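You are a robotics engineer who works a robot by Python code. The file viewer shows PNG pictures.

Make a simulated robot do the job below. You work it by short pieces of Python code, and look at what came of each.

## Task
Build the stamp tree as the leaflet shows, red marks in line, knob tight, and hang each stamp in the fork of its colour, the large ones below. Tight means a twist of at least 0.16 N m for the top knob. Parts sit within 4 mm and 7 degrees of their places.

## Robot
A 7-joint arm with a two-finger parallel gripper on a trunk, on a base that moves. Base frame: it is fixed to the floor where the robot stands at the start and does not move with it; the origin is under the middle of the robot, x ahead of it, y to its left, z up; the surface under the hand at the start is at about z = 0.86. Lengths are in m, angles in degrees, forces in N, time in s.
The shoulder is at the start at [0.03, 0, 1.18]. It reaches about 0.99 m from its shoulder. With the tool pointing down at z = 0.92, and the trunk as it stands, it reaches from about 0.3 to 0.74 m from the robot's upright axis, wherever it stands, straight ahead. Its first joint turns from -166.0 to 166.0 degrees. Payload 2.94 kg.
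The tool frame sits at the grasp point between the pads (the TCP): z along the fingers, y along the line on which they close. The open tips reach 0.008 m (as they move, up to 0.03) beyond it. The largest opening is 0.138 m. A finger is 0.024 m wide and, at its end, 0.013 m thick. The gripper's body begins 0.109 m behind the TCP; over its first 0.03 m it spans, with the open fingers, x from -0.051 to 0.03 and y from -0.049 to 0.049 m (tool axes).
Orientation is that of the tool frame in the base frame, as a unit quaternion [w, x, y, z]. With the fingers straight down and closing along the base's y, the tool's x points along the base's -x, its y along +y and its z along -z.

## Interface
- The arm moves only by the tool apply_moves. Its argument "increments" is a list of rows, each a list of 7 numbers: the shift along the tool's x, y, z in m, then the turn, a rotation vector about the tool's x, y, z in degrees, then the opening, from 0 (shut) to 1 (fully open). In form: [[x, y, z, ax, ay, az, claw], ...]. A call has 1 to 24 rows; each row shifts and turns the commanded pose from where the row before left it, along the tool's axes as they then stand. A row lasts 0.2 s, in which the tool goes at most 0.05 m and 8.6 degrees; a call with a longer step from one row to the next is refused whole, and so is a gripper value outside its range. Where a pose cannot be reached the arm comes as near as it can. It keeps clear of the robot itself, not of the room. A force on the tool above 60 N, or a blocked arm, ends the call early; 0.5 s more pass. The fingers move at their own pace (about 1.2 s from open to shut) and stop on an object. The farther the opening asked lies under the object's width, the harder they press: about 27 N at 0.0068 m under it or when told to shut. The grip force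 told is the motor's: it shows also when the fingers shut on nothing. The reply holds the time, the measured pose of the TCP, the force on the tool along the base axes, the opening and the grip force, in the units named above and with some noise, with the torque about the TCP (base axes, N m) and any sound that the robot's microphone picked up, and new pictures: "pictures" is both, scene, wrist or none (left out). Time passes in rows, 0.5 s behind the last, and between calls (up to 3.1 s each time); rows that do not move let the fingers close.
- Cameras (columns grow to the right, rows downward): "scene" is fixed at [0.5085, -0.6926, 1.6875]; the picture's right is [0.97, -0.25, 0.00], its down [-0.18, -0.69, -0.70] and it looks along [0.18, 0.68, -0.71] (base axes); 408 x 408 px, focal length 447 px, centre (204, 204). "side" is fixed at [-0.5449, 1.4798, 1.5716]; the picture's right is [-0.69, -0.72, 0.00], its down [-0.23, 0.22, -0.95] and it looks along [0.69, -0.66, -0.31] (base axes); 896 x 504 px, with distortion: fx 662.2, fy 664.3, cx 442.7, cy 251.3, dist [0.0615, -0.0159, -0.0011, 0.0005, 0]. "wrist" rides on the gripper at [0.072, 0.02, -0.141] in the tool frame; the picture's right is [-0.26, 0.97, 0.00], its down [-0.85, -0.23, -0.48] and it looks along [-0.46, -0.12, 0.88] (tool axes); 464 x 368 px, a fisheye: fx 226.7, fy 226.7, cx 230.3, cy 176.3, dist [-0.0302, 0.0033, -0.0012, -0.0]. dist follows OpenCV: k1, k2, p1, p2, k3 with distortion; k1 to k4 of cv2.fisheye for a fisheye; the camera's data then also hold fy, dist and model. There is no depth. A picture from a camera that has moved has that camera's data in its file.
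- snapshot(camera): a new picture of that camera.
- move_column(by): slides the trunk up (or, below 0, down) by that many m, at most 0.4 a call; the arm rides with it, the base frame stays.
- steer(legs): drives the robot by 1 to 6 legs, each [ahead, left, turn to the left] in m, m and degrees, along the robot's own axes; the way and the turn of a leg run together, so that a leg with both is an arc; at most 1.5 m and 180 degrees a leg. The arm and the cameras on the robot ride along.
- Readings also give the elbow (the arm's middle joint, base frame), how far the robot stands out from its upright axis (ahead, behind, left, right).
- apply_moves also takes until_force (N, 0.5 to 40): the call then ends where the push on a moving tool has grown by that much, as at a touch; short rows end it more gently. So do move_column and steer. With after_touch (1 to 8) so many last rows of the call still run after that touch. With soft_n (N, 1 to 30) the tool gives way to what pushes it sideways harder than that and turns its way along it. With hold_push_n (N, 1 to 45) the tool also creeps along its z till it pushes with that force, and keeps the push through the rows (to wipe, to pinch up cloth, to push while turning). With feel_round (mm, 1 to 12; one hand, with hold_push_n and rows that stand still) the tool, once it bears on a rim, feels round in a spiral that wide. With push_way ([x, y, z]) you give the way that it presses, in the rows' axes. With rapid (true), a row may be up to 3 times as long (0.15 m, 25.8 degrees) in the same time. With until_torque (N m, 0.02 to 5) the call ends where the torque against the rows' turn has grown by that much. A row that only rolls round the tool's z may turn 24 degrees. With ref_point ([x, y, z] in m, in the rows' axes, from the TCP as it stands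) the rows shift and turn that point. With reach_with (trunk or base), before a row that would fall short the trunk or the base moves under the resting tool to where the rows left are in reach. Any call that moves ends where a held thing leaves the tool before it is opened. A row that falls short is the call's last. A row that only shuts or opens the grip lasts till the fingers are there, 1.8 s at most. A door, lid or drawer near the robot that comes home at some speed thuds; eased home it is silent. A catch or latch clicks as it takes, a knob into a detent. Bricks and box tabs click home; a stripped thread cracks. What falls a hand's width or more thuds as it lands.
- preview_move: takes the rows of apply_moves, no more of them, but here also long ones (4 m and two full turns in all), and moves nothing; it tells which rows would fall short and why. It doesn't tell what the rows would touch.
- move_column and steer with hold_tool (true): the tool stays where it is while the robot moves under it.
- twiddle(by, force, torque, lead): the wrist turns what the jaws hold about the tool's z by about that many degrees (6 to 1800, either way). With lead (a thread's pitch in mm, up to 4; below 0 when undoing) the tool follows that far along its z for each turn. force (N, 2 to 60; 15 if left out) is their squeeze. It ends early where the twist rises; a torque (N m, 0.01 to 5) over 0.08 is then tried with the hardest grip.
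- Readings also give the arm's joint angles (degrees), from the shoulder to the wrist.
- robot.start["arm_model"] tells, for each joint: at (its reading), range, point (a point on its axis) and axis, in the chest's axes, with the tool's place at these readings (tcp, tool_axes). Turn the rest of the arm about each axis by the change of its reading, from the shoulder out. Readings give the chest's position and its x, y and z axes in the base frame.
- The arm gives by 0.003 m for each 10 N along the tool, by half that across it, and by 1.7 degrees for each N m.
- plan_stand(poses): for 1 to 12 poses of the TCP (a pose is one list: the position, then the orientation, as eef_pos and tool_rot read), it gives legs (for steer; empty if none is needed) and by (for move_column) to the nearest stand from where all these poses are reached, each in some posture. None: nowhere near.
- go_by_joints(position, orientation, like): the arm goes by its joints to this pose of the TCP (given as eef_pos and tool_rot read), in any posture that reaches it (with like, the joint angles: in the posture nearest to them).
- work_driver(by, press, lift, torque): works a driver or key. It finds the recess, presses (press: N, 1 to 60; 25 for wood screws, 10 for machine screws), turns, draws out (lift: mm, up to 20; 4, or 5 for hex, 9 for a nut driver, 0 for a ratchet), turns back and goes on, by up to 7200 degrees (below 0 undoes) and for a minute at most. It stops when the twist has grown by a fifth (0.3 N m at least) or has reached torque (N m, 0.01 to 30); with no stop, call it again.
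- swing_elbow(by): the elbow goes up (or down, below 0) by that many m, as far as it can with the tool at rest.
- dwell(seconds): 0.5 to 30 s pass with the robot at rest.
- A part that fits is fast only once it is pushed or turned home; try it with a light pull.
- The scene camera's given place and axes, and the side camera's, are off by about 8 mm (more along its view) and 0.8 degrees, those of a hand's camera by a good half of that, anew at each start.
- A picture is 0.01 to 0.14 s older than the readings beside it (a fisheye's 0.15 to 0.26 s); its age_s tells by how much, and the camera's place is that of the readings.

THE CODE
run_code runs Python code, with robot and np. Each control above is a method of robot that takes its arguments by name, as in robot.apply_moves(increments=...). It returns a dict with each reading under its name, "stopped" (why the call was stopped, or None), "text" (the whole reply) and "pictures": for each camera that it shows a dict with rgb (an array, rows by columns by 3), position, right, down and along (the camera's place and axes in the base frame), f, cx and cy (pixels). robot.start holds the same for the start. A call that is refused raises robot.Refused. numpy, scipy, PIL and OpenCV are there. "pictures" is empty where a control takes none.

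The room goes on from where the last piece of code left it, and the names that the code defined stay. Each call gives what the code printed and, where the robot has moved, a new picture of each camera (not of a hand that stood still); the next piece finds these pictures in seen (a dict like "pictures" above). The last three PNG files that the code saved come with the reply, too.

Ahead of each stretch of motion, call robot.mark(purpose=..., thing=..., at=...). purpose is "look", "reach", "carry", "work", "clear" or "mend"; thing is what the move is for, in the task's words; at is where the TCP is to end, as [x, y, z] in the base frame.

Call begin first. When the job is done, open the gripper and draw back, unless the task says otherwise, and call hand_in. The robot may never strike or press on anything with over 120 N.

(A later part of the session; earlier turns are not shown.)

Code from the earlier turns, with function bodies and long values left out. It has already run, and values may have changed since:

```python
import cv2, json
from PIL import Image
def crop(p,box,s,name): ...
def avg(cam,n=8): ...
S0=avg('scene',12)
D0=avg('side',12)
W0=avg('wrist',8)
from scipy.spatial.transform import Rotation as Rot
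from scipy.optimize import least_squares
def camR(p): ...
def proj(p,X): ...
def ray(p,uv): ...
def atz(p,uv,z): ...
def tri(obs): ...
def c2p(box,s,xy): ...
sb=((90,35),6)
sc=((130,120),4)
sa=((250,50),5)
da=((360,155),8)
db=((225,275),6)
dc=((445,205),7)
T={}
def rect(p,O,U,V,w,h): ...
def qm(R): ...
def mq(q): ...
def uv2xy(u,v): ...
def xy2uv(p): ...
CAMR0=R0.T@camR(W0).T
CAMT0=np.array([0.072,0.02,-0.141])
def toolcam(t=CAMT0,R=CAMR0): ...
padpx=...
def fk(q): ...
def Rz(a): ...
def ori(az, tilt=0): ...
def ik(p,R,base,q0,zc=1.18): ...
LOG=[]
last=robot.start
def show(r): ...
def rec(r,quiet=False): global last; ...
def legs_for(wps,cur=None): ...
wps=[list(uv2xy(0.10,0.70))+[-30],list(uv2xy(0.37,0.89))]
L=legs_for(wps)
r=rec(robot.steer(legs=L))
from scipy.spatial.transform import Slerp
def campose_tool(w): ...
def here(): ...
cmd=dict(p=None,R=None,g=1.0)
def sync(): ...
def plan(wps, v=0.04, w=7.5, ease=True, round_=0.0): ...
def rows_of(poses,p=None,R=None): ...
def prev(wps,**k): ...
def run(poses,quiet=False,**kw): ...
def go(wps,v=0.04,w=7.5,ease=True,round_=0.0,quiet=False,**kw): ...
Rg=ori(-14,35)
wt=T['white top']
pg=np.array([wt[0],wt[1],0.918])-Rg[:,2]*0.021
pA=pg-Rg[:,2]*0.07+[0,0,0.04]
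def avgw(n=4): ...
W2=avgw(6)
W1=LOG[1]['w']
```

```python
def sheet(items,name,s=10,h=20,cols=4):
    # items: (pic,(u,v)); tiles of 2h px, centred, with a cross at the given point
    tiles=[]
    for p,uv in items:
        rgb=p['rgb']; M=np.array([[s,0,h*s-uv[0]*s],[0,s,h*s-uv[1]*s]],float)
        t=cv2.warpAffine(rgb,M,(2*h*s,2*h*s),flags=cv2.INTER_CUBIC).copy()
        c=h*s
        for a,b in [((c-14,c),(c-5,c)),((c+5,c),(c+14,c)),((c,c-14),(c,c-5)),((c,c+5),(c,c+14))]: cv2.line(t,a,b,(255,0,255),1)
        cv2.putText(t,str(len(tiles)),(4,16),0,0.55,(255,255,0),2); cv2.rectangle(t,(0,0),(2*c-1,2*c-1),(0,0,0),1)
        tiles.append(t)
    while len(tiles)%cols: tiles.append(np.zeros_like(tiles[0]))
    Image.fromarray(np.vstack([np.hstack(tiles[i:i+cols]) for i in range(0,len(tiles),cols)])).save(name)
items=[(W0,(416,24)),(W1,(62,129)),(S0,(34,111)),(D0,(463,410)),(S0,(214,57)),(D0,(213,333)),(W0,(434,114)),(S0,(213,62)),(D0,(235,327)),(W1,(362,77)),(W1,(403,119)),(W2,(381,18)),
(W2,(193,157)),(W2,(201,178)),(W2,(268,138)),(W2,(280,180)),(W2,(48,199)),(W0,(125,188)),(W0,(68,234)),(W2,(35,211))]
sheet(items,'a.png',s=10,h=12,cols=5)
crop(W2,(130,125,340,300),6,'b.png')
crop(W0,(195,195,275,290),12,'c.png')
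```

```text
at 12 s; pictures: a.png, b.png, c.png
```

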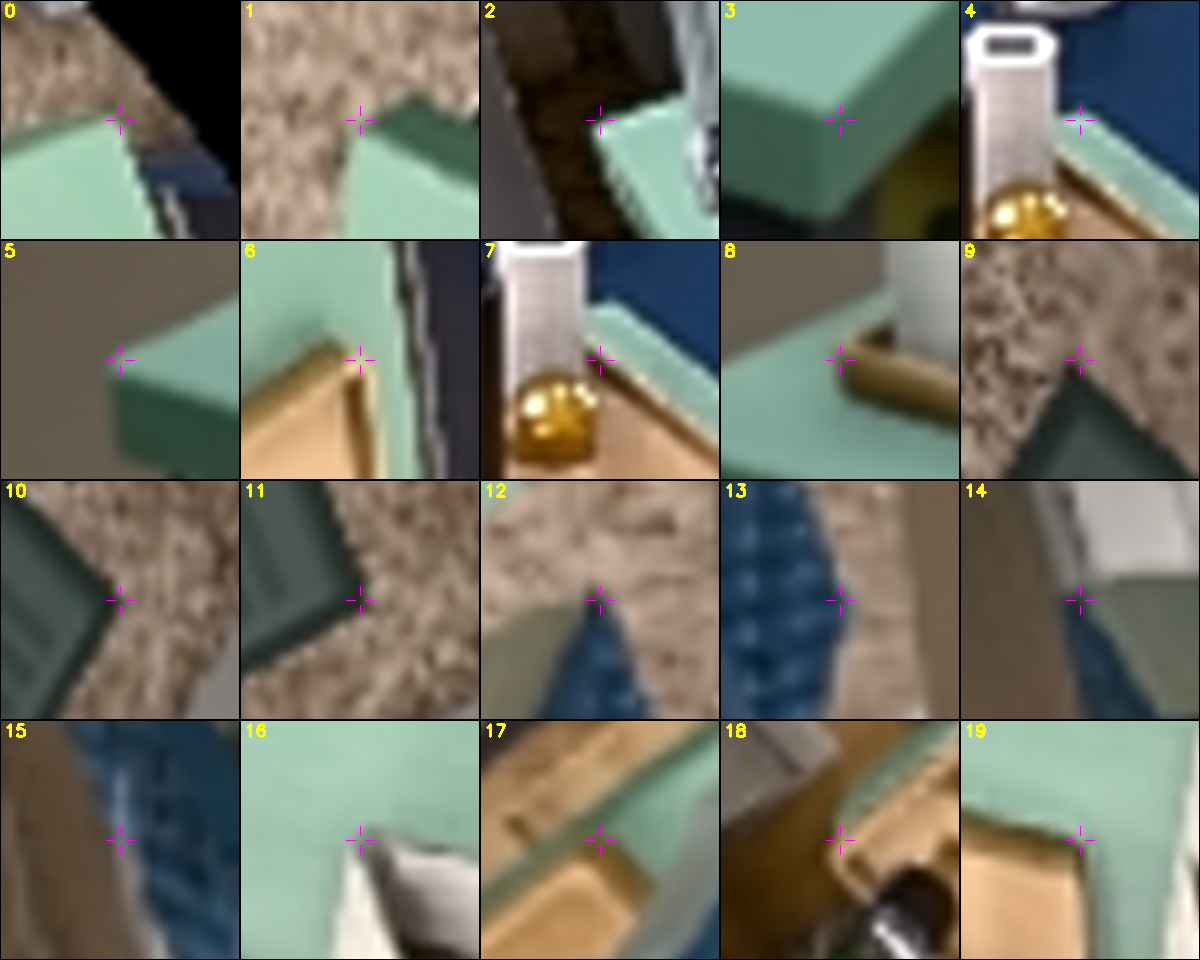

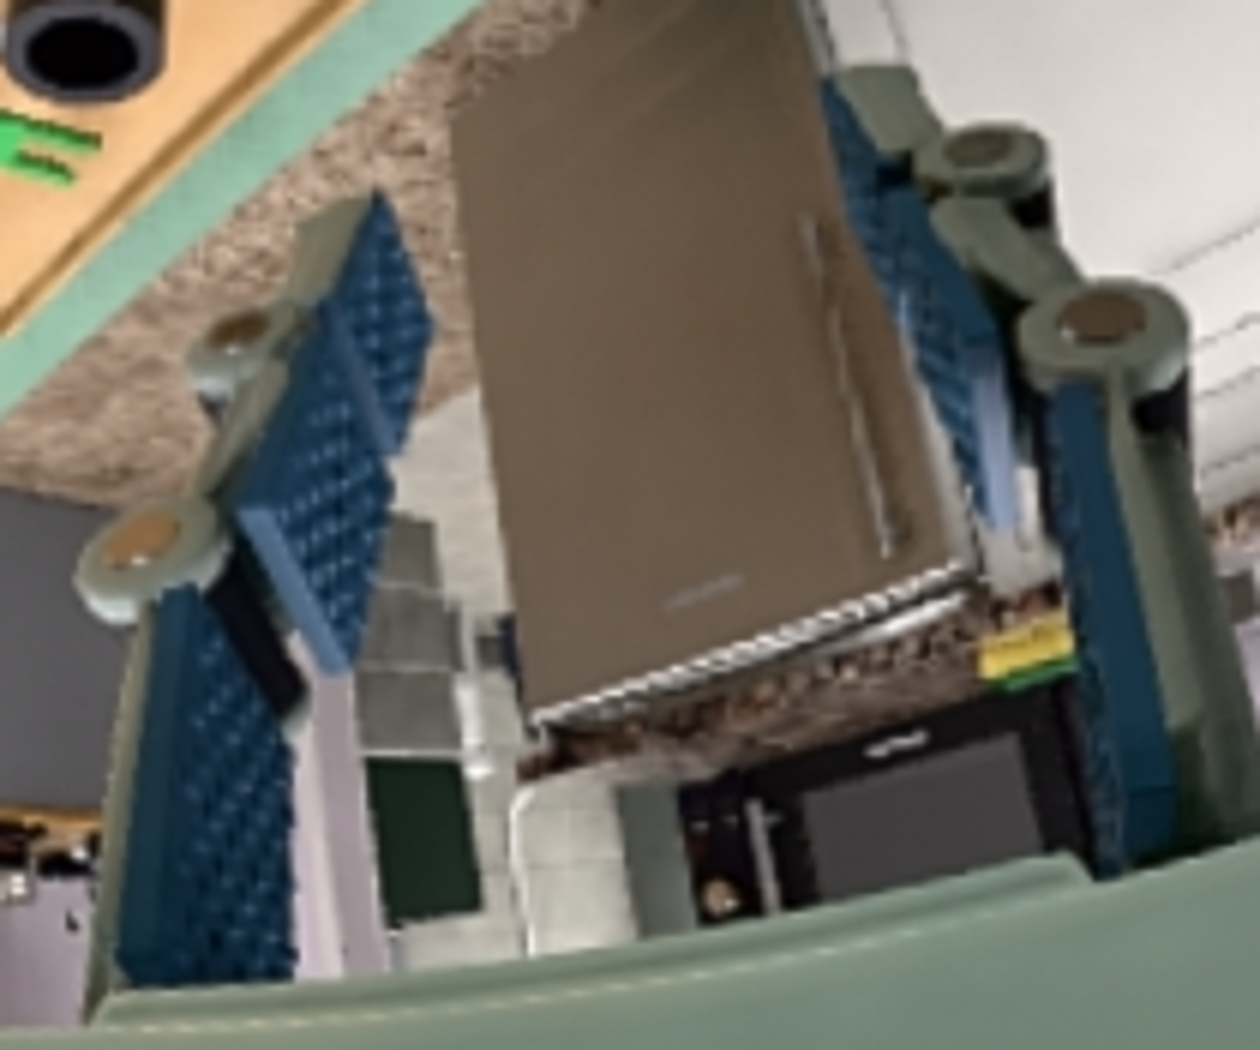

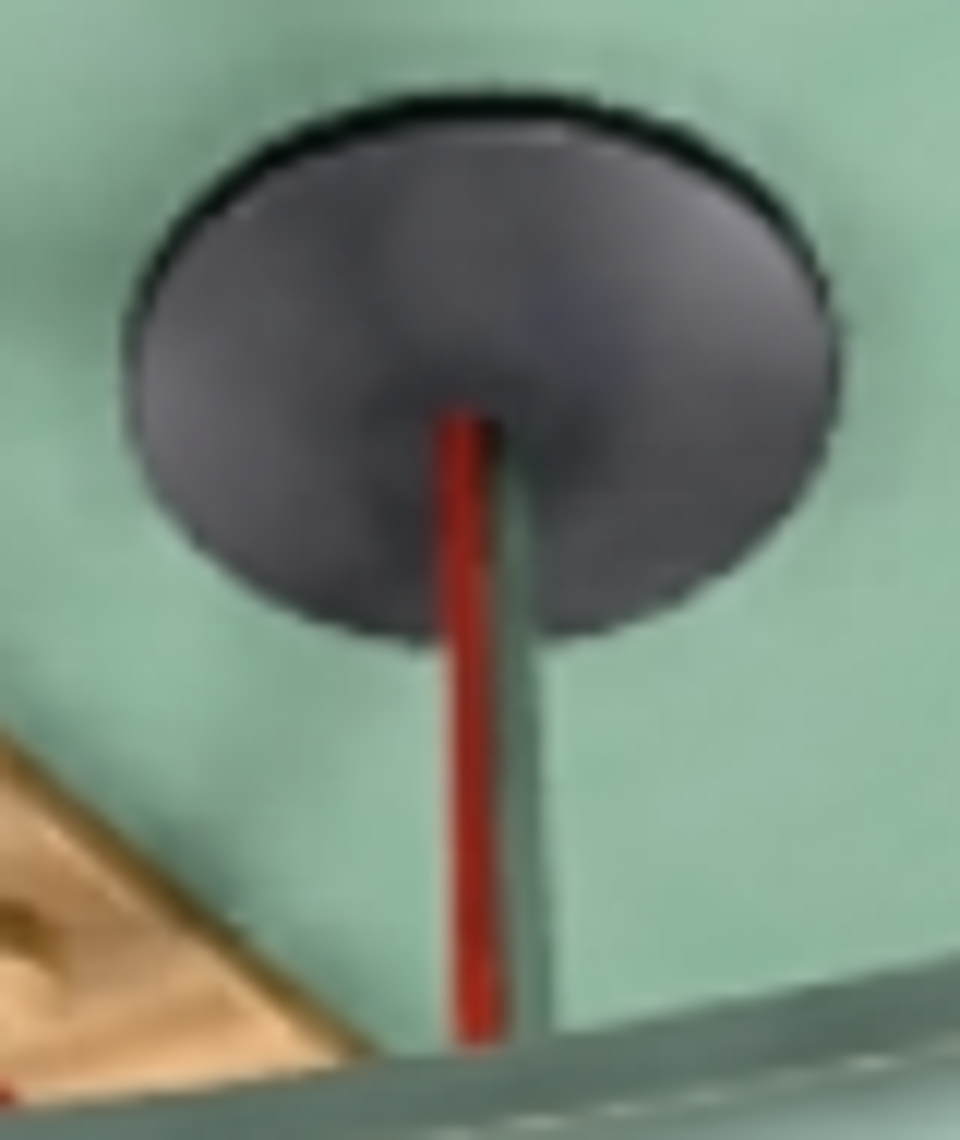

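```python
OBS=[]  # (point name, view, uv)
def ob(view,cr,d):
    for k,xy in d.items(): OBS.append((k,view,c2p(*cr,xy) if cr else np.array(xy,float)))
ob('S',sb,{'wtop':(705,89),'btop':(655,117),'Lhub':(385,400),'Shub':(772,340),'c1':(66,352),'c2':(313,648),'c3':(1025,383),
 'Lred':(403,342),'Lpink':(512,366),'Lpurple':(547,428),'Lblue':(495,495),'Lcyan':(371,522),'Lgreen':(260,494),'Lyellow':(226,426),'Lorange':(287,366),'Swhite':(757,308),'Sblue':(672,343),'Syellow':(683,402),'Sblack':(788,428),'Sred':(875,390),'Sgreen':(860,329)})
ob('S',sc,{'ptop':(218,48),'pfoot':(230,301),'s1':(20,622),'s2':(632,318),'s4':(330,1115),'stblack':(263,890),'storange':(166,658),'stwhite':(430,426),'stblueL':(877,580)})
ob('S',sa,{'lTL':(355,65),'lBL':(70,560),'lBR':(615,1072)})
ob('S',None,{'NL':(33.2,111.5),'FL':(214.3,56.2)})
ob('D',db,{'wtop':(127,186),'btop':(343,118),'Lhub':(905,303),'Shub':(594,155),'c1':(940,565),'c2':(1348,255),'c3':(560,68),'c4':(64,305),'ktop':(239,238),
 'Lred':(706,381),'Lpink':(712,313),'Lpurple':(824,262),'Lblue':(985,258),'Lcyan':(1098,298),'Lgreen':(1104,364),'Lyellow':(992,419),'Lorange':(820,428),'Sblue':(585,242),'Swhite':(470,217),'Sgreen':(480,165),'Syellow':(712,210),'Sblack':(718,159)})
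ob('D',dc,{'ptop':(352,86),'pfoot':(340,545),'s1':(970,548),'s2':(55,382),'s4':(1170,340),'stblack':(1092,270),'storange':(960,326),'stwhite':(478,303),'stblueL':(407,135)})
ob('D',da,{'lTL':(108,243),'lBL':(445,955),'lBR':(945,680)})
ob('D',None,{'NL':(461.7,410.3),'FL':(211.8,333.5)})
ob(2,((120,55),8),{'wtop':(803,450),'btop':(190,628),'ktop':(525,400),'FL':(1222,182),'c4':(940,228)})
ob(2,((0,20),7),{'Shub':(708,903),'Lred':(222,184),'Lpink':(320,460),'Lpurple':(232,657),'Lblue':(52,692),'Sblue':(640,687),'Syellow':(495,797),'Sblack':(570,922),'Sred':(775,985),'Sgreen':(940,914),'c3':(913,1124)})
ob(2,None,{'mat2':(381.6,18.3),'lBL':(47.7,198.5),'s2':(35.3,212.7)})
ob(1,((120,200),7),{'wtop':(1187,481),'Lhub':(297,373),'FL':(1362,300),'Lorange':(327,188),'Lred':(480,275),'Lpink':(530,393),'Lpurple':(448,472),'Lblue':(292,478),'Sblue':(708,506),'Syellow':(592,553),'ktop':(1065,452),'c4':(1238,362)})
ob(1,None,{'NL':(61.6,129.6),'mat2':(403,118.7)})
ob(0,None,{'NL':(416,24.5),'c1':(434.6,114),'s1':(124,190.2),'s4':(67,235.5)})
ob(0,((195,195),12),{'pfoot':(487,425)})
ob(0,((364,0),5),{'Lgreen':(128,790),'Lyellow':(230,745),'Lorange':(283,800),'Lred':(282,895),'btop':(350,1165),'wtop':(378,1155),'Shub':(136,1205),'Sblue':(183,1113)})
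# pads: (view, sx, sy, level, uv)
PADS=[(0,1,-1,'t',padpx[0]),(0,-1,-1,'t',padpx[1]),(0,1,-1,'b',padpx[2]),(0,-1,-1,'b',padpx[3]),(0,1,1,'t',padpx[4]),(0,-1,1,'t',padpx[5]),(0,1,1,'b',padpx[6]),(0,-1,1,'b',padpx[7])]
cb=((130,125),6)
PADS+=[(2,1,-1,'t',c2p(*cb,(382,187))),(2,-1,-1,'t',c2p(*cb,(434,322))),(2,1,1,'t',c2p(*cb,(820,80))),(2,1,-1,'m',c2p(*cb,(268,508))),(2,-1,-1,'m',c2p(*cb,(352,672))),(2,1,1,'m',c2p(*cb,(975,345))),(2,-1,1,'m',c2p(*cb,(985,535)))]
def corr(p,x):
    q=dict(p); R=Rot.from_rotvec(x[3:6]).as_matrix(); q['position']=p['position']+x[:3]
    q['right'],q['down'],q['along']=(R@camR(p).T).T; return q
CAL=dict(w=np.zeros(6),S=np.zeros(6),D=np.zeros(6),e=np.zeros(3))
def wcam(w,x=None):
    x=CAL['w'] if x is None else x
    p,R=campose_tool(w); q=dict(w); q['position']=p+R@(CAMT0+x[:3])
    q['right'],q['down'],q['along']=(R@Rot.from_rotvec(x[3:6]).as_matrix()@CAMR0).T; return q
def view(v,C=None):
    C=CAL if C is None else C
    if v=='S': return corr(S0,C['S'])
    if v=='D': return corr(D0,C['D'])
    return wcam(LOG[v]['w'],C['w'])
def eoff():
    E=np.array([campose_tool(e['w'])[1].T@(np.array(e['r']['eef_pos'])-campose_tool(e['w'])[0]) for e in LOG]); return E.mean(0),E.std(0),len(E)
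def BA(verbose=True):
    global PT
    names=sorted({o[0] for o in OBS}); views=list({o[1] for o in OBS})
    X0=np.array([tri([(view(v),uv) for k,v,uv in OBS if k==n])[0] for n in names])
    lv=sorted({(p[0],p[3]) for p in PADS}); em,es,en=eoff()
    idx={v:(np.array([names.index(k) for k,vv,uv in OBS if vv==v]),np.array([uv for k,vv,uv in OBS if vv==v])) for v in views}
    def unpack(x): return dict(w=x[:6],S=x[6:12],D=x[12:18],e=x[18:21]),x[21],x[22],x[23:23+len(lv)],x[23+len(lv):].reshape(-1,3)
    def f(x,det=False):
        C,hw,dy,zs,X=unpack(x); res=[]; dd={}
        for v in views:
            e=proj(view(v,C),X[idx[v][0]])-idx[v][1]; res.append(e.ravel()/0.35); dd[v]=e
        tc=toolcam(CAMT0+C['w'][:3],Rot.from_rotvec(C['w'][3:]).as_matrix()@CAMR0); pe=[]
        for v,sx,sy,l,uv in PADS:
            pe.append(proj(tc,C['e']+[sx*hw,sy*(LOG[v]['r']['opening']/2+dy),zs[lv.index((v,l))]])[0]-uv)
        res.append(np.ravel(pe)/0.35)
        res+= [C['w'][:3]/0.004,C['w'][3:]/0.007,C['S'][:3]/0.009,C['S'][3:]/0.012,C['D'][:3]/0.009,C['D'][3:]/0.012,(C['e']-em)/(0.0008/np.sqrt(en)),[(hw-0.012)/0.001,dy/0.0005,(zs[lv.index((0,'t'))]-0.008)/0.0007]]
        if det: return dd,np.array(pe)
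        return np.concatenate(res)
    z0={'t':0.015,'b':-0.02,'m':-0.04}
    x0=np.r_[CAL['w'],CAL['S'],CAL['D'],em,0.012,0,[z0[l] for v,l in lv],X0.ravel()]
    s=least_squares(f,x0,loss='soft_l1',f_scale=1.5,x_scale=0.001)
    C,hw,dy,zs,X=unpack(s.x); CAL.update(C); PT=dict(zip(names,X))
    sd=np.sqrt(np.diag(np.linalg.inv(s.jac.T@s.jac)))
    print('w mm',C['w'][:3]*1e3,'deg',np.degrees(C['w'][3:]),'sd',sd[:3]*1e3,np.degrees(sd[3:6]))
    print('S',C['S'][:3]*1e3,np.degrees(C['S'][3:]),'D',C['D'][:3]*1e3,np.degrees(C['D'][3:]),'e',C['e']*1e3)
    print('hw',hw,'dy',dy,dict(zip(lv,zs.round(4))))
    dd,pe=f(s.x,True)
    for v in views:
        print(v,'rms',np.sqrt((dd[v]**2).mean()).round(2),[(names[i],e.round(1)) for i,e in zip(idx[v][0],dd[v]) if np.abs(e).max()>0.8])
    print('pads',pe.round(1).tolist())
    if verbose:
        for n in names: print(n,PT[n])
BA()
```

```text
w mm [ 6.0196 -1.2182 -6.0664] deg [-0.423  -0.532   0.3529] sd [0.5618 0.4996 0.8597] [0.0627 0.0961 0.0381]
S [-2.1531  0.0791 -7.3943] [-0.0119  0.8535 -0.0081] D [10.1181  3.4511  8.9921] [-0.2322  0.653  -0.2611] e [-0.3986  0.6394  1.4793]
hw 0.011510007393018237 dy 0.0019618683021932837 {(0, 'b'): np.float64(-0.0262), (0, 't'): np.float64(0.0083), (2, 'm'): np.float64(-0.0456), (2, 't'): np.float64(0.0306)}
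0 rms 0.36 [('Lred', array([-0.9,  0.6]))]
1 rms 0.39 [('Lred', array([ 0.8, -0.2])), ('ktop', array([0.1, 1.2]))]
2 rms 0.31 [('s2', array([-0.4,  1. ]))]
S rms 0.21 []
D rms 0.26 [('Sblue', array([ 0.8, -0.2]))]
pads [[-0.4, 0.3], [-1.1, -0.6], [2.4, -0.1], [1.3, -0.1], [0.6, -0.7], [0.7, -1.7], [-0.3, 1.1], [0.3, 0.4], [-1.0, 0.1], [-1.2, -0.1], [0.7, -1.6], [0.1, -0.2], [0.6, 0.2], [-3.6, 0.2], [-0.5, 0.4]]
FL [0.9355 0.8496 0.8557]
Lblue [0.6953 0.4836 0.8658]
Lcyan [0.6285 0.476  0.8672]
Lgreen [0.5777 0.5158 0.8674]
Lhub [0.6521 0.5612 0.8836]
Lorange [0.6111 0.6356 0.8679]
Lpink [0.7282 0.6027 0.867 ]
Lpurple [0.7361 0.5375 0.8677]
Lred [0.6751 0.644  0.868 ]
Lyellow [0.5679 0.5838 0.8694]
NL [0.2671 0.6484 0.8573]
Sblack [0.861  0.5042 0.8647]
Sblue [0.8216 0.6006 0.868 ]
Sgreen [0.9291 0.5865 0.867 ]
Shub [0.8707 0.5642 0.8828]
Sred [0.9193 0.5256 0.8663]
Swhite [0.8788 0.6242 0.8674]
Syellow [0.8143 0.5406 0.8675]
btop [0.8405 0.7049 0.9481]
c1 [0.4889 0.6759 0.8725]
c2 [0.5822 0.3733 0.8711]
c3 [0.9959 0.4999 0.8713]
c4 [0.9024 0.804  0.8746]
ktop [0.8827 0.7343 0.889 ]
lBL [0.9019 0.2075 0.8599]
lBR [ 1.0165 -0.1951  0.8596]
lTL [1.0478 0.249  1.1202]
mat2 [ 1.5352  1.7292 -0.0222]
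pfoot [0.6594 0.1176 0.8766]
ptop [0.6618 0.1182 1.0756]
s1 [ 0.4924 -0.0922  0.8705]
s2 [0.907  0.0426 0.867 ]
s4 [ 0.5867 -0.3933  0.8711]
stblack [ 0.5788 -0.3083  0.925 ]
stblueL [ 0.9254 -0.2261  0.9305]
storange [ 0.5611 -0.178   0.9316]
stwhite [ 0.737  -0.0595  0.9253]
wtop [0.8885 0.7782 0.9239]
at 12 s; pictures: none, as the robot has not moved
```

```python
def BA(verbose=True,usez=True):
    global PT
    names=sorted({o[0] for o in OBS}); views=list({o[1] for o in OBS})
    X0=np.array([tri([(view(v),uv) for k,v,uv in OBS if k==n])[0] for n in names])
    lv=sorted({(p[0],p[3]) for p in PADS}); em,es,en=eoff(); nl=len(lv)
    idx={v:(np.array([names.index(k) for k,vv,uv in OBS if vv==v]),np.array([uv for k,vv,uv in OBS if vv==v])) for v in views}
    fk_=[i for i,n in enumerate(names) if n[0] in 'LS' and 'hub' not in n]
    tr_=[i for i,n in enumerate(names) if n in ('c1','c2','c3','c4','s1','s2','s4')]
    def unpack(x): return dict(w=x[:6],S=x[6:12],D=x[12:18],e=x[18:21]),x[21:21+3*nl].reshape(-1,3),x[21+3*nl:].reshape(-1,3)
    def f(x,det=False):
        C,pp,X=unpack(x); res=[]; dd={}
        for v in views:
            e=proj(view(v,C),X[idx[v][0]])-idx[v][1]; res.append(e.ravel()/0.35); dd[v]=e
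        tc=toolcam(CAMT0+C['w'][:3],Rot.from_rotvec(C['w'][3:]).as_matrix()@CAMR0); pe=[]
        for v,sx,sy,l,uv in PADS:
            hw,dy,z=pp[lv.index((v,l))]
            pe.append(proj(tc,C['e']+[sx*hw,sy*(LOG[v]['r']['opening']/2+dy),z])[0]-uv)
        res.append(np.ravel(pe)/0.35)
        res+= [C['w'][:3]/0.004,C['w'][3:]/0.007,C['S'][:3]/0.009,C['S'][3:]/0.012,C['D'][:3]/0.009,C['D'][3:]/0.012,(C['e']-em)/(0.0008/np.sqrt(en)),(pp[:,0]-0.012)/0.001,pp[:,1]/0.002]
        res+= [(X[fk_,2]-X[fk_,2].mean())/0.0003,(X[tr_,2]-X[tr_,2].mean())/0.001]
        if usez: res.append([(pp[lv.index((0,'t')),2]-0.008)/0.0015])
        if 'mat2' in names: res.append([(X[names.index('mat2'),2]-0.005)/0.006])
        if det: return dd,np.array(pe)
        return np.concatenate(res)
    z0={'t':0.015,'b':-0.02,'m':-0.04}
    x0=np.r_[CAL['w'],CAL['S'],CAL['D'],em,np.ravel([[0.012,0,z0[l]] for v,l in lv]),X0.ravel()]
    s=least_squares(f,x0,loss='soft_l1',f_scale=1.5,x_scale=0.001)
    C,pp,X=unpack(s.x); CAL.update(C); PT=dict(zip(names,X))
    sd=np.sqrt(np.diag(np.linalg.inv(s.jac.T@s.jac)))
    print('w mm',C['w'][:3]*1e3,'deg',np.degrees(C['w'][3:]),'sd',sd[:3]*1e3,np.degrees(sd[3:6]))
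    print('S',C['S'][:3]*1e3,np.degrees(C['S'][3:]),'D',C['D'][:3]*1e3,np.degrees(C['D'][3:]),'e',C['e']*1e3)
    print(dict(zip(lv,pp.round(4).tolist())))
    dd,pe=f(s.x,True)
    for v in views:
        print(v,'rms',np.sqrt((dd[v]**2).mean()).round(2),[(names[i],e.round(1)) for i,e in zip(idx[v][0],dd[v]) if np.abs(e).max()>0.8])
    print('pads',pe.round(1).tolist())
    for n in (names if verbose is True else verbose): print(n,PT[n])
BA(['wtop','btop','ktop','ptop','pfoot','FL','NL','Lred','c1'],usez=False)
BA(['wtop','btop','ktop','ptop','pfoot','FL','NL','Lred','c1'])
from scipy.ndimage import map_coordinates, gaussian_filter1d
def edgepts(p,uv,nrm,rng=2.5):
    # sub-pixel strongest colour edge along normals
    img=p['rgb'].astype(float); t=np.arange(-rng-1,rng+1.01,0.1)
    xs=uv[:,0,None]+nrm[:,0,None]*t; ys=uv[:,1,None]+nrm[:,1,None]*t
    pr=np.stack([map_coordinates(img[:,:,c],[ys,xs],order=1,mode='nearest') for c in range(3)],-1)
    g=np.linalg.norm(gaussian_filter1d(pr,5,axis=1,order=1),axis=2)*10
    g[:,np.abs(t)>rng]=0; i=g.argmax(1)
    return uv+nrm*t[i][:,None],g.max(1)
def fitcurves(model,x0,sig,iters=(2.5,1.5,1.2,1.0),gmin=8,draw=None,s=8):
    # model(x) -> list of (pic, Nx3 polyline)
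    x=np.array(x0,float); x0=x.copy(); sig=np.array(sig,float)
    for rng in iters:
        E=[]
        for p,X in model(x):
            uv=proj(p,X); tg=np.gradient(uv,axis=0); tg/=np.linalg.norm(tg,axis=1)[:,None]+1e-12; nr=np.c_[-tg[:,1],tg[:,0]]
            e,g=edgepts(p,uv,nr,rng); E.append((e,nr,(g>gmin)*1.0))
        def f(x): return np.concatenate([((proj(p,X)-e)*nr).sum(1)*w/0.25 for (p,X),(e,nr,w) in zip(model(x),E)]+[(x-x0)/sig])
        so=least_squares(f,x,loss='cauchy',x_scale=sig); x=so.x
    r=so.fun[:-len(x)]*0.25; print('fit',x,'med px',np.median(np.abs(r)).round(2))
    if draw: overlay(model(x),draw,s,E)
    return x
def overlay(curves,name,s=8,E=None,pad=10):
    pics=[]
    for p,X in curves:
        if not any(p['rgb'] is q['rgb'] for q in pics): pics.append(p)
    tiles=[]
    for p in pics:
        ids=[i for i,(q,X) in enumerate(curves) if q['rgb'] is p['rgb']]
        U=np.vstack([proj(curves[i][0],curves[i][1]) for i in ids]); lo=U.min(0)-pad; hi=U.max(0)+pad
        sc_=min(s,1000/(hi-lo).max())
        t=cv2.warpAffine(p['rgb'],np.array([[sc_,0,-lo[0]*sc_],[0,sc_,-lo[1]*sc_]]),tuple(((hi-lo)*sc_).astype(int)),flags=cv2.INTER_CUBIC).copy()
        for i in ids:
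            cv2.polylines(t,[((proj(*curves[i])-lo)*sc_*16).astype(np.int32)],False,(255,0,255),1,cv2.LINE_AA,4)
            if E:
                for e,w in zip(E[i][0],E[i][2]):
                    if w: cv2.circle(t,tuple(((e-lo)*sc_).round().astype(int)),1,(0,255,255),-1)
        tiles.append(t)
    H=max(t.shape[0] for t in tiles)
    Image.fromarray(np.hstack([np.pad(t,((0,H-t.shape[0]),(0,4),(0,0))) for t in tiles])).save(name)
def circ(c,r,a0=0,a1=360,n=40,R=np.eye(3)):
    a=np.radians(np.linspace(a0,a1,n)); return np.array(c)+np.c_[r*np.cos(a),r*np.sin(a),0*a]@R.T
def azto(c,p): d=p['position']-c; return np.degrees(np.arctan2(d[1],d[0]))
def sil(p,c,r,z0,z1,n=15):
    d=np.linalg.norm((p['position']-c)[:2]); a=azto(c,p); b=np.degrees(np.arccos(r/d)); out=[]
    for s_ in (1,-1):
        t=np.radians(a+s_*b); out.append((p,np.c_[np.full(n,c[0]+r*np.cos(t)),np.full(n,c[1]+r*np.sin(t)),np.linspace(z0,z1,n)]))
    return out
V2=view(2)
def m(x):
    c=x[:3]; a=azto(c,V2)
    return [(V2,circ(c,x[3])),(V2,circ(c,x[4])),(V2,circ([c[0],c[1],0.8635],x[3],a-70,a+0,15))]+sil(V2,c,x[3],0.875,c[2]-0.003)
xw=fitcurves(m,[*PT['wtop'],0.015,0.0095],[.003,.003,.002,.002,.002],draw='a.png')
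def m(x):
    c=x[:3]; a=azto(c,V2)
    return [(V2,circ(c,x[3])),(V2,circ(c,x[4])),(V2,circ([c[0],c[1],0.8635],x[3],a-70,a+70,25))]+sil(V2,c,x[3],0.866,c[2]-0.003)
xb=fitcurves(m,[*PT['btop'],0.013,0.0095],[.003,.003,.002,.002,.002],draw='b.png')
```

```text
w mm [ 4.4174 -1.8513 -5.073 ] deg [-0.3751 -0.785   0.2809] sd [1.1098 0.584  1.0436] [0.0553 0.0922 0.0379]
S [-2.9924  4.5994 -3.1842] [-0.2471  0.5992 -0.0155] D [10.2391  1.1549  3.2603] [-0.3651  0.4579 -0.1795] e [-0.4656  0.4858  1.3495]
{(0, 'b'): [0.0115, 0.001, -0.0282], (0, 't'): [0.0116, -0.0012, 0.0034], (2, 'm'): [0.0111, 0.0016, -0.0474], (2, 't'): [0.0111, -0.0002, 0.0249]}
0 rms 0.4 [('pfoot', array([0.1, 0.9])), ('Lred', array([-1. ,  0.8]))]
1 rms 0.39 [('Lred', array([ 1. , -0.3])), ('ktop', array([0.2, 1.1]))]
2 rms 0.41 [('Sblue', array([ 0.8, -0.5])), ('Sblack', array([-0. ,  1.1])), ('s2', array([-0.5,  1.3]))]
S rms 0.22 []
D rms 0.26 [('Sblue', array([ 0.9, -0. ]))]
pads [[0.0, 0.2], [-0.1, 0.2], [1.4, -0.7], [0.5, -0.2], [-0.1, -0.2], [-0.0, -0.1], [0.8, 0.3], [1.2, 0.2], [0.1, 0.4], [-0.2, 0.1], [-0.3, -0.5], [-0.5, -0.0], [-0.1, -0.0], [-2.7, 0.1], [0.2, -0.0]]
wtop [0.8905 0.777  0.9253]
btop [0.8425 0.704  0.9495]
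ktop [0.885  0.7329 0.8904]
ptop [0.6634 0.1189 1.078 ]
pfoot [0.6619 0.1175 0.8792]
FL [0.9379 0.848  0.857 ]
NL [0.2703 0.6461 0.8569]
Lred [0.6778 0.6426 0.8688]
c1 [0.4914 0.6742 0.873 ]
w mm [ 5.6479 -1.4745 -4.293 ] deg [-0.3591 -0.7648  0.298 ] sd [0.7114 0.5235 0.8899] [0.0542 0.0909 0.0359]
S [-3.878   3.6909 -3.6726] [-0.2465  0.6212 -0.0232] D [8.6825 2.5578 2.7411] [-0.3634  0.4696 -0.191 ] e [-0.5133  0.4882  1.2591]
{(0, 'b'): [0.0117, 0.0022, -0.0252], (0, 't'): [0.0118, 0.0, 0.007], (2, 'm'): [0.0113, 0.0021, -0.0447], (2, 't'): [0.0112, 0.0004, 0.0288]}
0 rms 0.41 [('pfoot', array([0.1, 0.9])), ('Lred', array([-1.1,  0.9]))]
1 rms 0.4 [('Lred', array([ 1. , -0.3])), ('ktop', array([0.2, 1.2]))]
2 rms 0.42 [('Sblack', array([-0. ,  1.2])), ('s2', array([-0.5,  1.3]))]
S rms 0.22 []
D rms 0.26 [('Sblue', array([ 0.9, -0. ]))]
pads [[0.1, 0.2], [-0.1, 0.2], [1.4, -0.6], [0.6, -0.2], [-0.2, -0.2], [-0.0, -0.2], [0.7, 0.3], [1.2, 0.2], [0.1, 0.5], [-0.2, 0.1], [-0.3, -0.5], [-0.5, -0.0], [-0.1, -0.0], [-2.7, 0.1], [0.1, -0.0]]
wtop [0.8898 0.7775 0.924 ]
btop [0.8419 0.7045 0.9482]
ktop [0.8845 0.7333 0.8889]
ptop [0.6626 0.1189 1.0768]
pfoot [0.661  0.1175 0.8778]
FL [0.9374 0.8485 0.8555]
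NL [0.269  0.6467 0.8557]
Lred [0.6771 0.643  0.8674]
c1 [0.4904 0.6748 0.8716]
fit [0.8888 0.7778 0.9251 0.0157 0.0101] med px 0.2
fit [0.8422 0.7043 0.9485 0.0153 0.0104] med px 0.11
at 12 s; pictures: a.png, b.png
```

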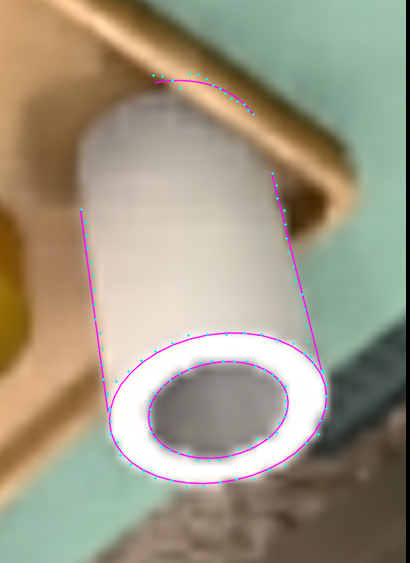

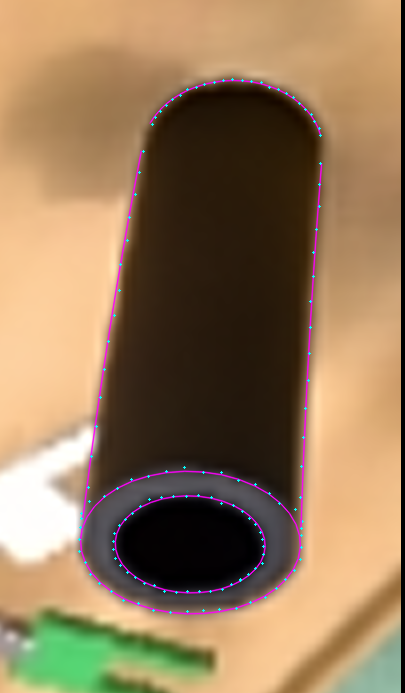

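```python
def here(i=-1):
    p,R=campose_tool(LOG[i]['w']); return p+R@CAL['e'],R
print(here(),cmd)
cmd['p']=cmd['p']+cmd['R']@CAL['e']
wtop=np.array([0.8893,0.7777,0.9245])
pg=np.array([wtop[0],wtop[1],0.912])-Rg[:,2]*0.018
print(pg)
robot.mark(purpose='reach',thing='white sleeve',at=list(pg))
go([(pg-Rg[:,2]*0.04+[0,0,0.005],Rg,0.40),(pg,Rg,0.38)],v=0.025,round_=0.02)
W3=avgw(4); V3=view(3)
def m(x):
    c=x[:3]; a=azto(c,V3)
    return [(V3,circ(c,x[3])),(V3,circ(c,x[4]))]+sil(V3,c,x[3],0.875,c[2]-0.003)
overlay(m([*wtop,0.0155,0.0102]),'a.png',pad=40)
```

```text
(array([0.8493, 0.7938, 1.0302]), array([[-0.7948,  0.2414,  0.5569],
       [ 0.1999,  0.9704, -0.1353],
       [-0.5731,  0.0038, -0.8195]])) {'p': array([0.8497, 0.7941, 1.0325]), 'R': array([[-0.7948,  0.2419,  0.5565],
       [ 0.1982,  0.9703, -0.1388],
       [-0.5736, -0.    , -0.8192]]), 'g': 0.45}
[0.8793 0.7802 0.9267]
#3 t 14.0 pos [0.8781, 0.78, 0.9262] F [-0.2, -0.8, 0.2] T [-0.02, -0.02, -0.02] open 0.0525 gf 0.1 stop None
  q [-18.3, 58.5, -3.1, 70.0, 5.6, 16.4, -2.9] base [0.0938, 0.9711, -29.3] chest z 1.1802
  >> ["joints allow a turn about the tool's z of: [210.0, -220.0]"]
  cam-derived [0.879  0.7803 0.9265] err mm [-0.3  0.1 -0.3] deg [ 0.14 -0.24  0.09]
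at 14 s; pictures: scene, wrist, side, a.png
```

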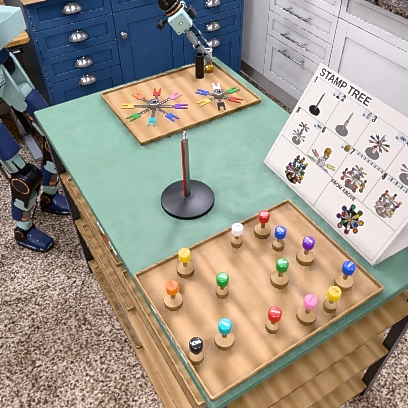

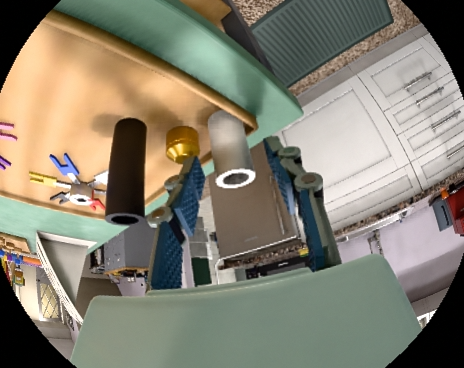

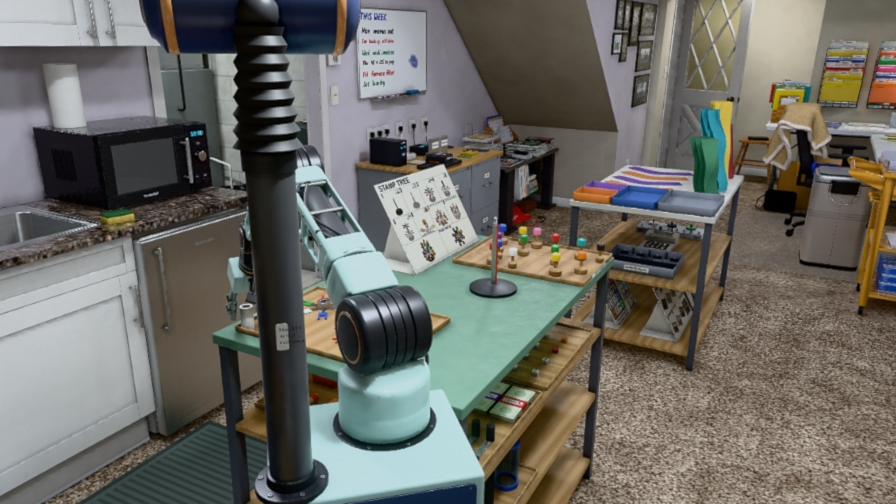

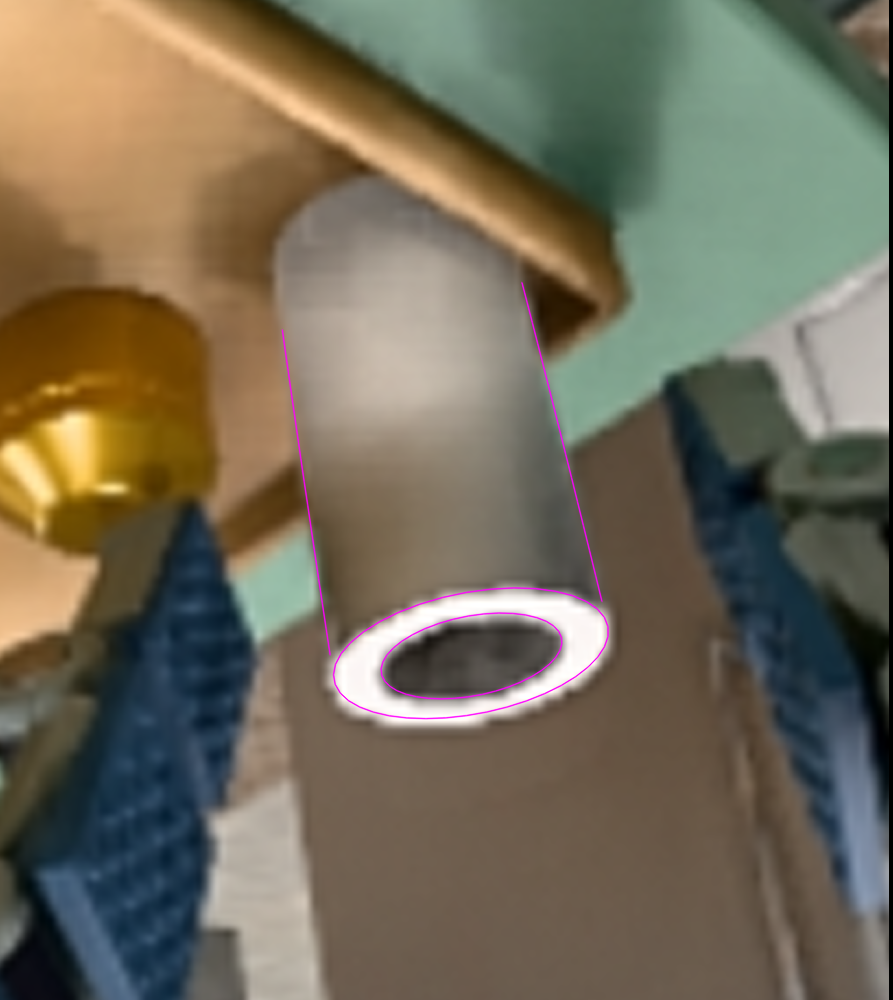

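```python
robot.mark(purpose='reach',thing='white sleeve',at=list(pg))
run([(cmd['p'],cmd['R'],0.12)])
post=np.array([0.6622,0.1185,1.077])
for u,v in [(0.125,0.42),(0.125,0.33),(0.125,0.25)]:
    b=list(uv2xy(u,v))+[-29.3]
    d=post[:2]-b[:2]; az=np.degrees(np.arctan2(d[1],d[0])); Rp=ori(az,35)
    print(u,v,np.round(b,3),round(az,1))
    qq=np.array([-10,30,0,90,0,25,0.])
    for z in (1.135,0.927):
        print('  ',ik(np.array([post[0],post[1],z])-Rp[:,2]*0.018,Rp,b,qq))
    print('   wheel on post',ik([post[0],post[1],1.125],ori(60,0),b,np.array([-10,40,0,60,0,80,-70.])),'wheel pick',ik([0.653,0.561,0.90],ori(-85,0),b,np.array([-50,40,0,60,0,80,100.])))
```

```text
#4 t 14.8 pos [0.8781, 0.78, 0.9264] F [0.5, 0.3, 0.5] T [-0.02, -0.02, 0.01] open 0.0311 gf 27.1 stop None
  q [-18.3, 58.5, -3.1, 70.0, 5.6, 16.4, -2.9] base [0.0938, 0.9711, -29.3] chest z 1.1802
  >> ['mean force: [-0.04, -0.18, -0.09]', "joints allow a turn about the tool's z of: [210.0, -220.0]"]
  cam-derived [0.8789 0.7802 0.9267] err mm [-0.4  0.  -0. ] deg [ 0.14 -0.25  0.09]
0.125 0.42 [ -0.003   0.438 -29.3  ] -25.7
   (array([-5. , 29.4, -1.7, 83.5,  1.4, 32.1, -0.7]), np.float64(0.0))
   (array([-4.1, 46.4, -0.3, 92.1,  0.6,  6.6, -0.2]), np.float64(0.0))
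   wheel on post (array([ -4. ,  67.3,  -2.1,  11. ,   1.9,  99.1, -85.7]), np.float64(20.8)) wheel pick (array([-42.2,  60.4,  -1.1,  61.6,   1.1,  58.1,  96.7]), np.float64(0.0))
0.125 0.33 [  0.023   0.352 -29.3  ] -20.1
   (array([-10.2,  20.6,  -0.5,  97.1,  -0.3,  27.3,   0.8]), np.float64(0.0))
   (array([-10.3,  40.1,  -0.6, 105.4,   0.4,  -0.5,   0.4]), np.float64(0.0))
   wheel on post (array([ -9.1,  50.5,   1.4,  42.7,  -1.1,  86.8, -79.2]), np.float64(0.0)) wheel pick (array([-50.2,  60.2,  -1.2,  62. ,   1.2,  57.8, 104.7]), np.float64(0.0))
0.125 0.25 [  0.046   0.276 -29.3  ] -14.3
   (array([-14.8,  14.2,   1.4, 106.3,  -2.3,  24.5,   2.8]), np.float64(0.0))
   (array([-16.8,  35.7,  -1. , 114.8,   1.2,  -5.5,  -0.1]), np.float64(0.0))
   wheel on post (array([-14.4,  39.9,   2.4,  61.9,  -1.6,  78.3, -72.7]), np.float64(0.0)) wheel pick (array([-57.2,  62. ,  -1.2,  58.3,   1.2,  59.7, 111.7]), np.float64(0.0))
at 15 s; pictures: scene, wrist, side
```

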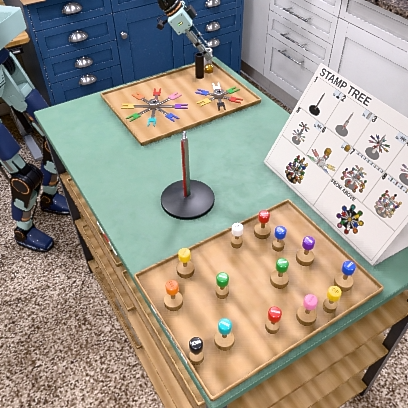

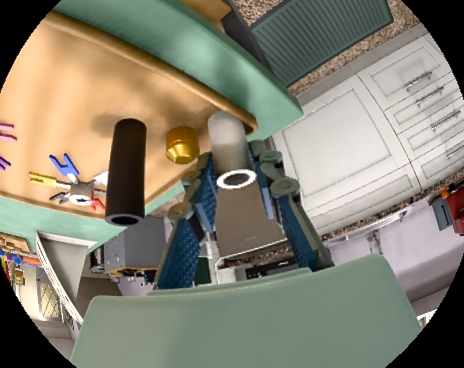

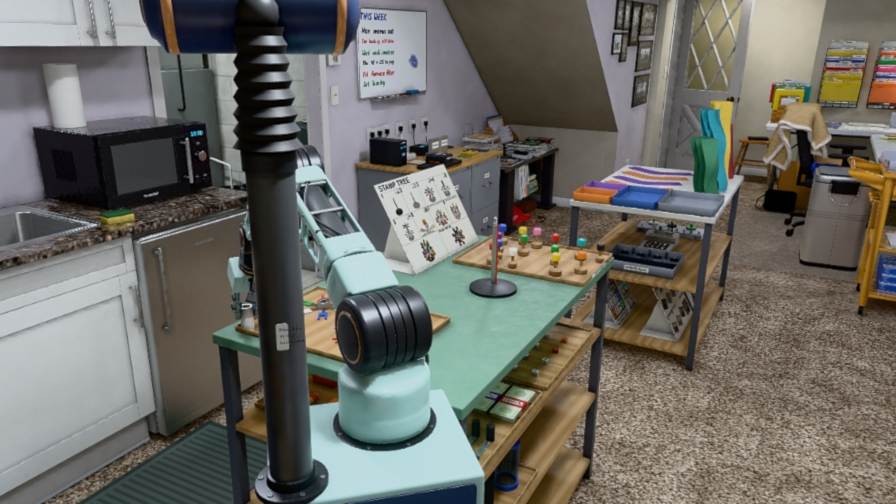

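```python
Rp=ori(-20,35)
robot.mark(purpose='carry',thing='white sleeve',at=[0.66,0.2,1.18])
go([(pg+[0,0,0.08],None,None),([0.735,0.813,1.18],Rp,None)],v=0.04,round_=0.04)
avgw(4)
def drive(wps):
    L=legs_for(wps); r=rec(robot.steer(legs=L)); 
    sync(); print('uv',xy2uv(np.array(r['robot x, y, heading'])),'tool',cmd['p']); return r
drive([list(uv2xy(0.11,0.70)),list(uv2xy(0.125,0.34))])
avgw(6)
crop(LOG[-1]['w'],(0,0,464,368),3,'a.png')
```

```text
#5 t 17.1 pos [0.7333, 0.8132, 1.1784] F [-0.5, -0.3, -0.8] T [0.02, 0.0, -0.01] open 0.0311 gf 26.8 stop None
  q [-28.9, 17.9, -13.0, 96.3, -0.8, 31.6, 8.6] base [0.0938, 0.9711, -29.3] chest z 1.1802
  >> ["joints allow a turn about the tool's z of: [210.0, -220.0]"]
  cam-derived [0.7349 0.8119 1.1793] err mm [-0.1 -1.1 -0.7] deg [0.21 0.14 0.34]
#6 t 22.7 pos [0.6589, 0.2013, 1.1773] F [0.3, -0.8, -0.2] T [0.05, 0.02, 0.04] open 0.0311 gf 26.8 stop None
  q [-28.8, 17.9, -13.0, 96.4, -0.8, 31.6, 8.5] base [0.0188, 0.3572, -29.3] chest z 1.1796
uv [0.1224 0.3361] tool [0.66   0.1988 1.1773]
at 23 s; pictures: scene, wrist, side, a.png
```

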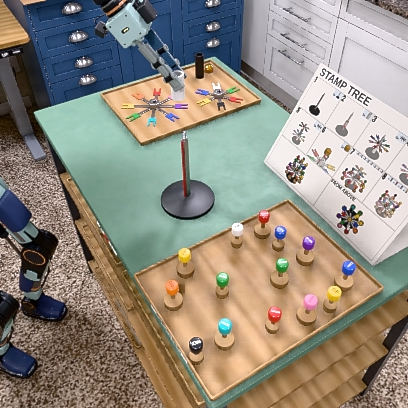

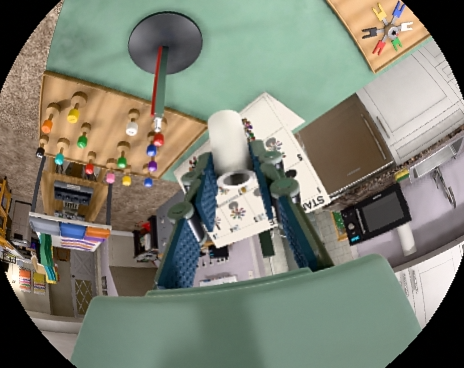

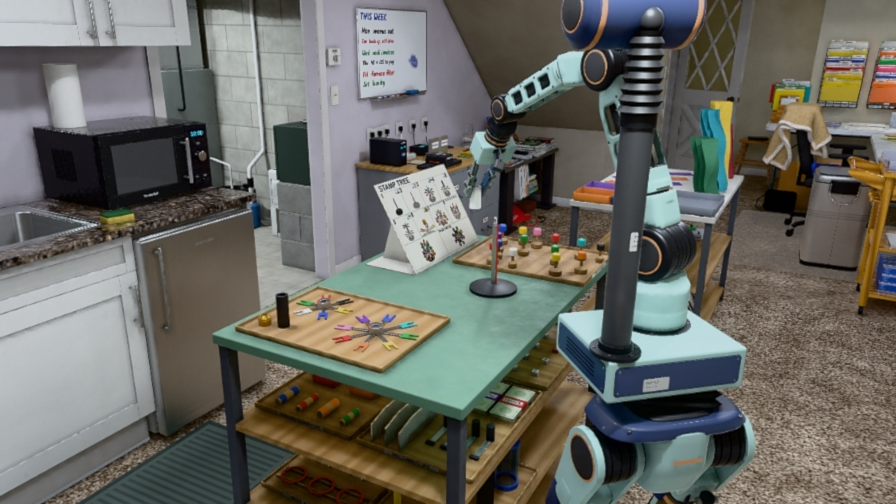

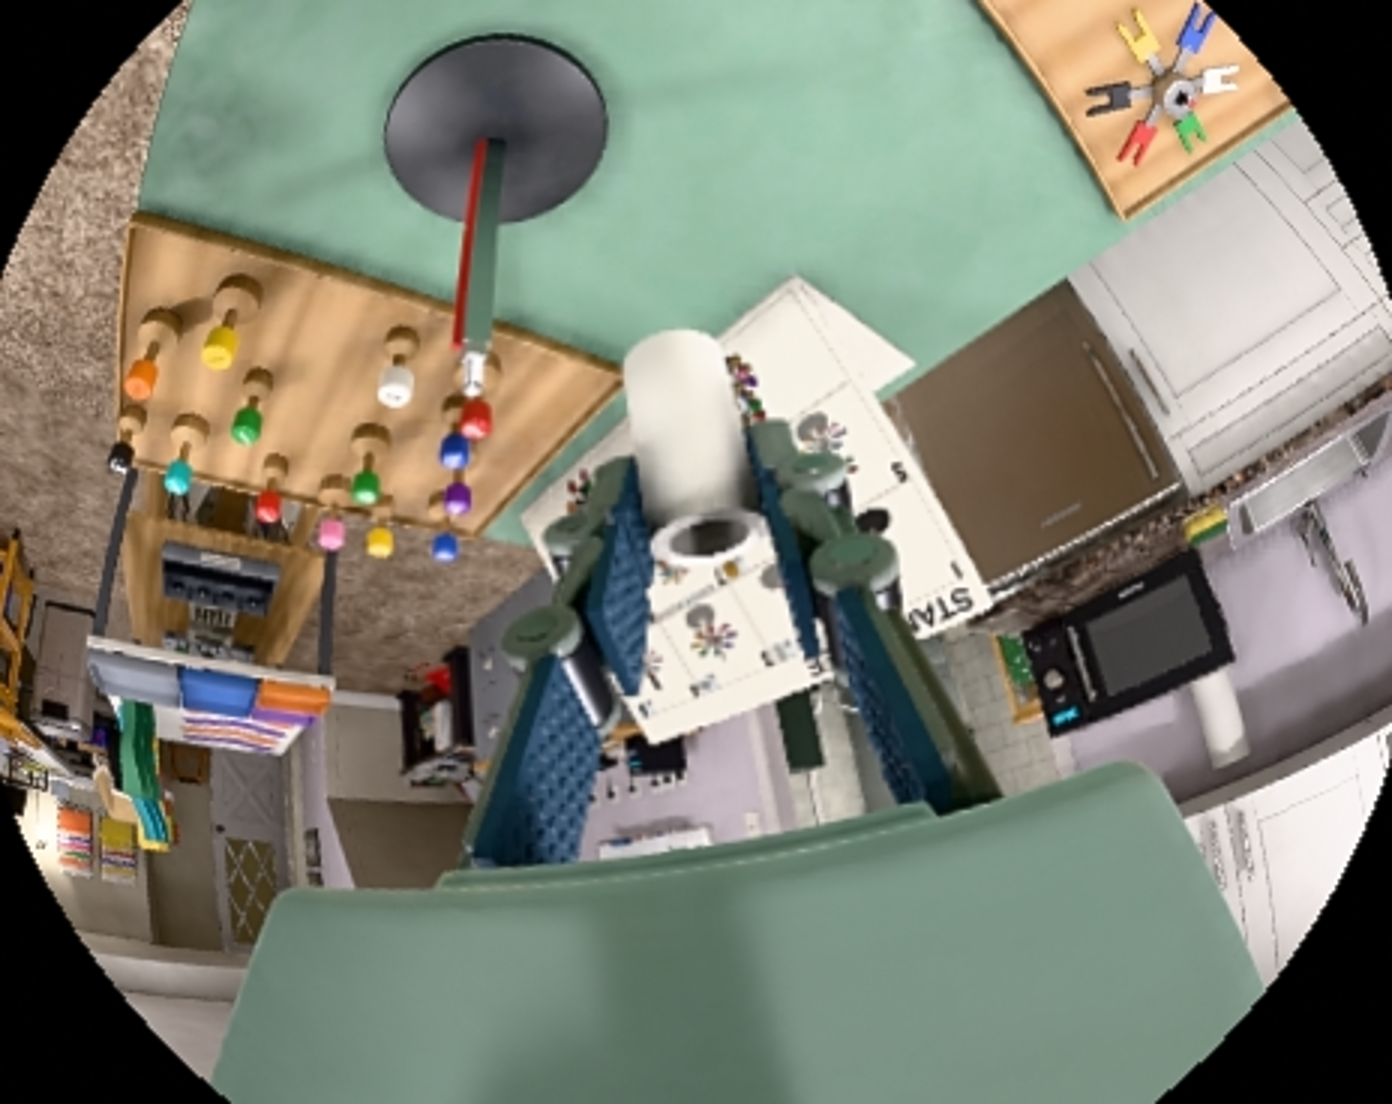

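```python
for i in range(3):
    r=robot.snapshot(camera='wrist'); p=r['pictures']['wrist']; print(p['position'],p['age_s'],r['taken'])
print(seen['wrist']['position'],seen['wrist']['age_s'],LOG[-1]['w']['position'])
for e in LOG:
    p,R=campose_tool(e['w']); print((R.T@(np.array(e['r']['eef_pos'])-p)*1e3).round(1), Rot.from_matrix(R.T@mq(e['r']['tool_rot'])).as_rotvec(degrees=True).round(2))
W6=LOG[6]['w']; V6=view(6)
ks=['ptop','pfoot','Shub','Sblack','Sred','Sgreen','Swhite','Sblue','Syellow','c3','lBL','lBR','lTL','s1','s4','stblack','storange','stwhite','stblueL']
sheet([(W6,proj(V6,PT[k])[0]) for k in ks],'a.png',s=10,h=12,cols=5)
PRED={k:proj(V6,PT[k])[0] for k in ks}
crop(W6,(120,5,210,145),8,'b.png')
crop(W6,(30,85,170,195),9,'c.png')
```

```text
[0.534  0.2644 1.2529] 0.237 
[0.534  0.2644 1.2529] 0.237 
[0.534  0.2644 1.2529] 0.237 
[0.534  0.2644 1.2529] 0.237 [0.534  0.2644 1.2529]
[-1.2  0.8  1.1] [ 0.01 -0.01  0.12]
[-0.9  0.8  2.1] [ 0.05 -0.03 -0.05]
[0.8 0.1 0.8] [ 0.01  0.05 -0.07]
[0.3 0.  1. ] [-0.03  0.02 -0.1 ]
[0.3 0.1 1.1] [-0.03  0.04 -0.1 ]
[1.6 1.2 0.9] [ 0.15 -0.04  0.04]
[1.  2.5 0.3] [ 0.02 -0.15  0.02]
at 23 s; pictures: a.png, b.png, c.png
```

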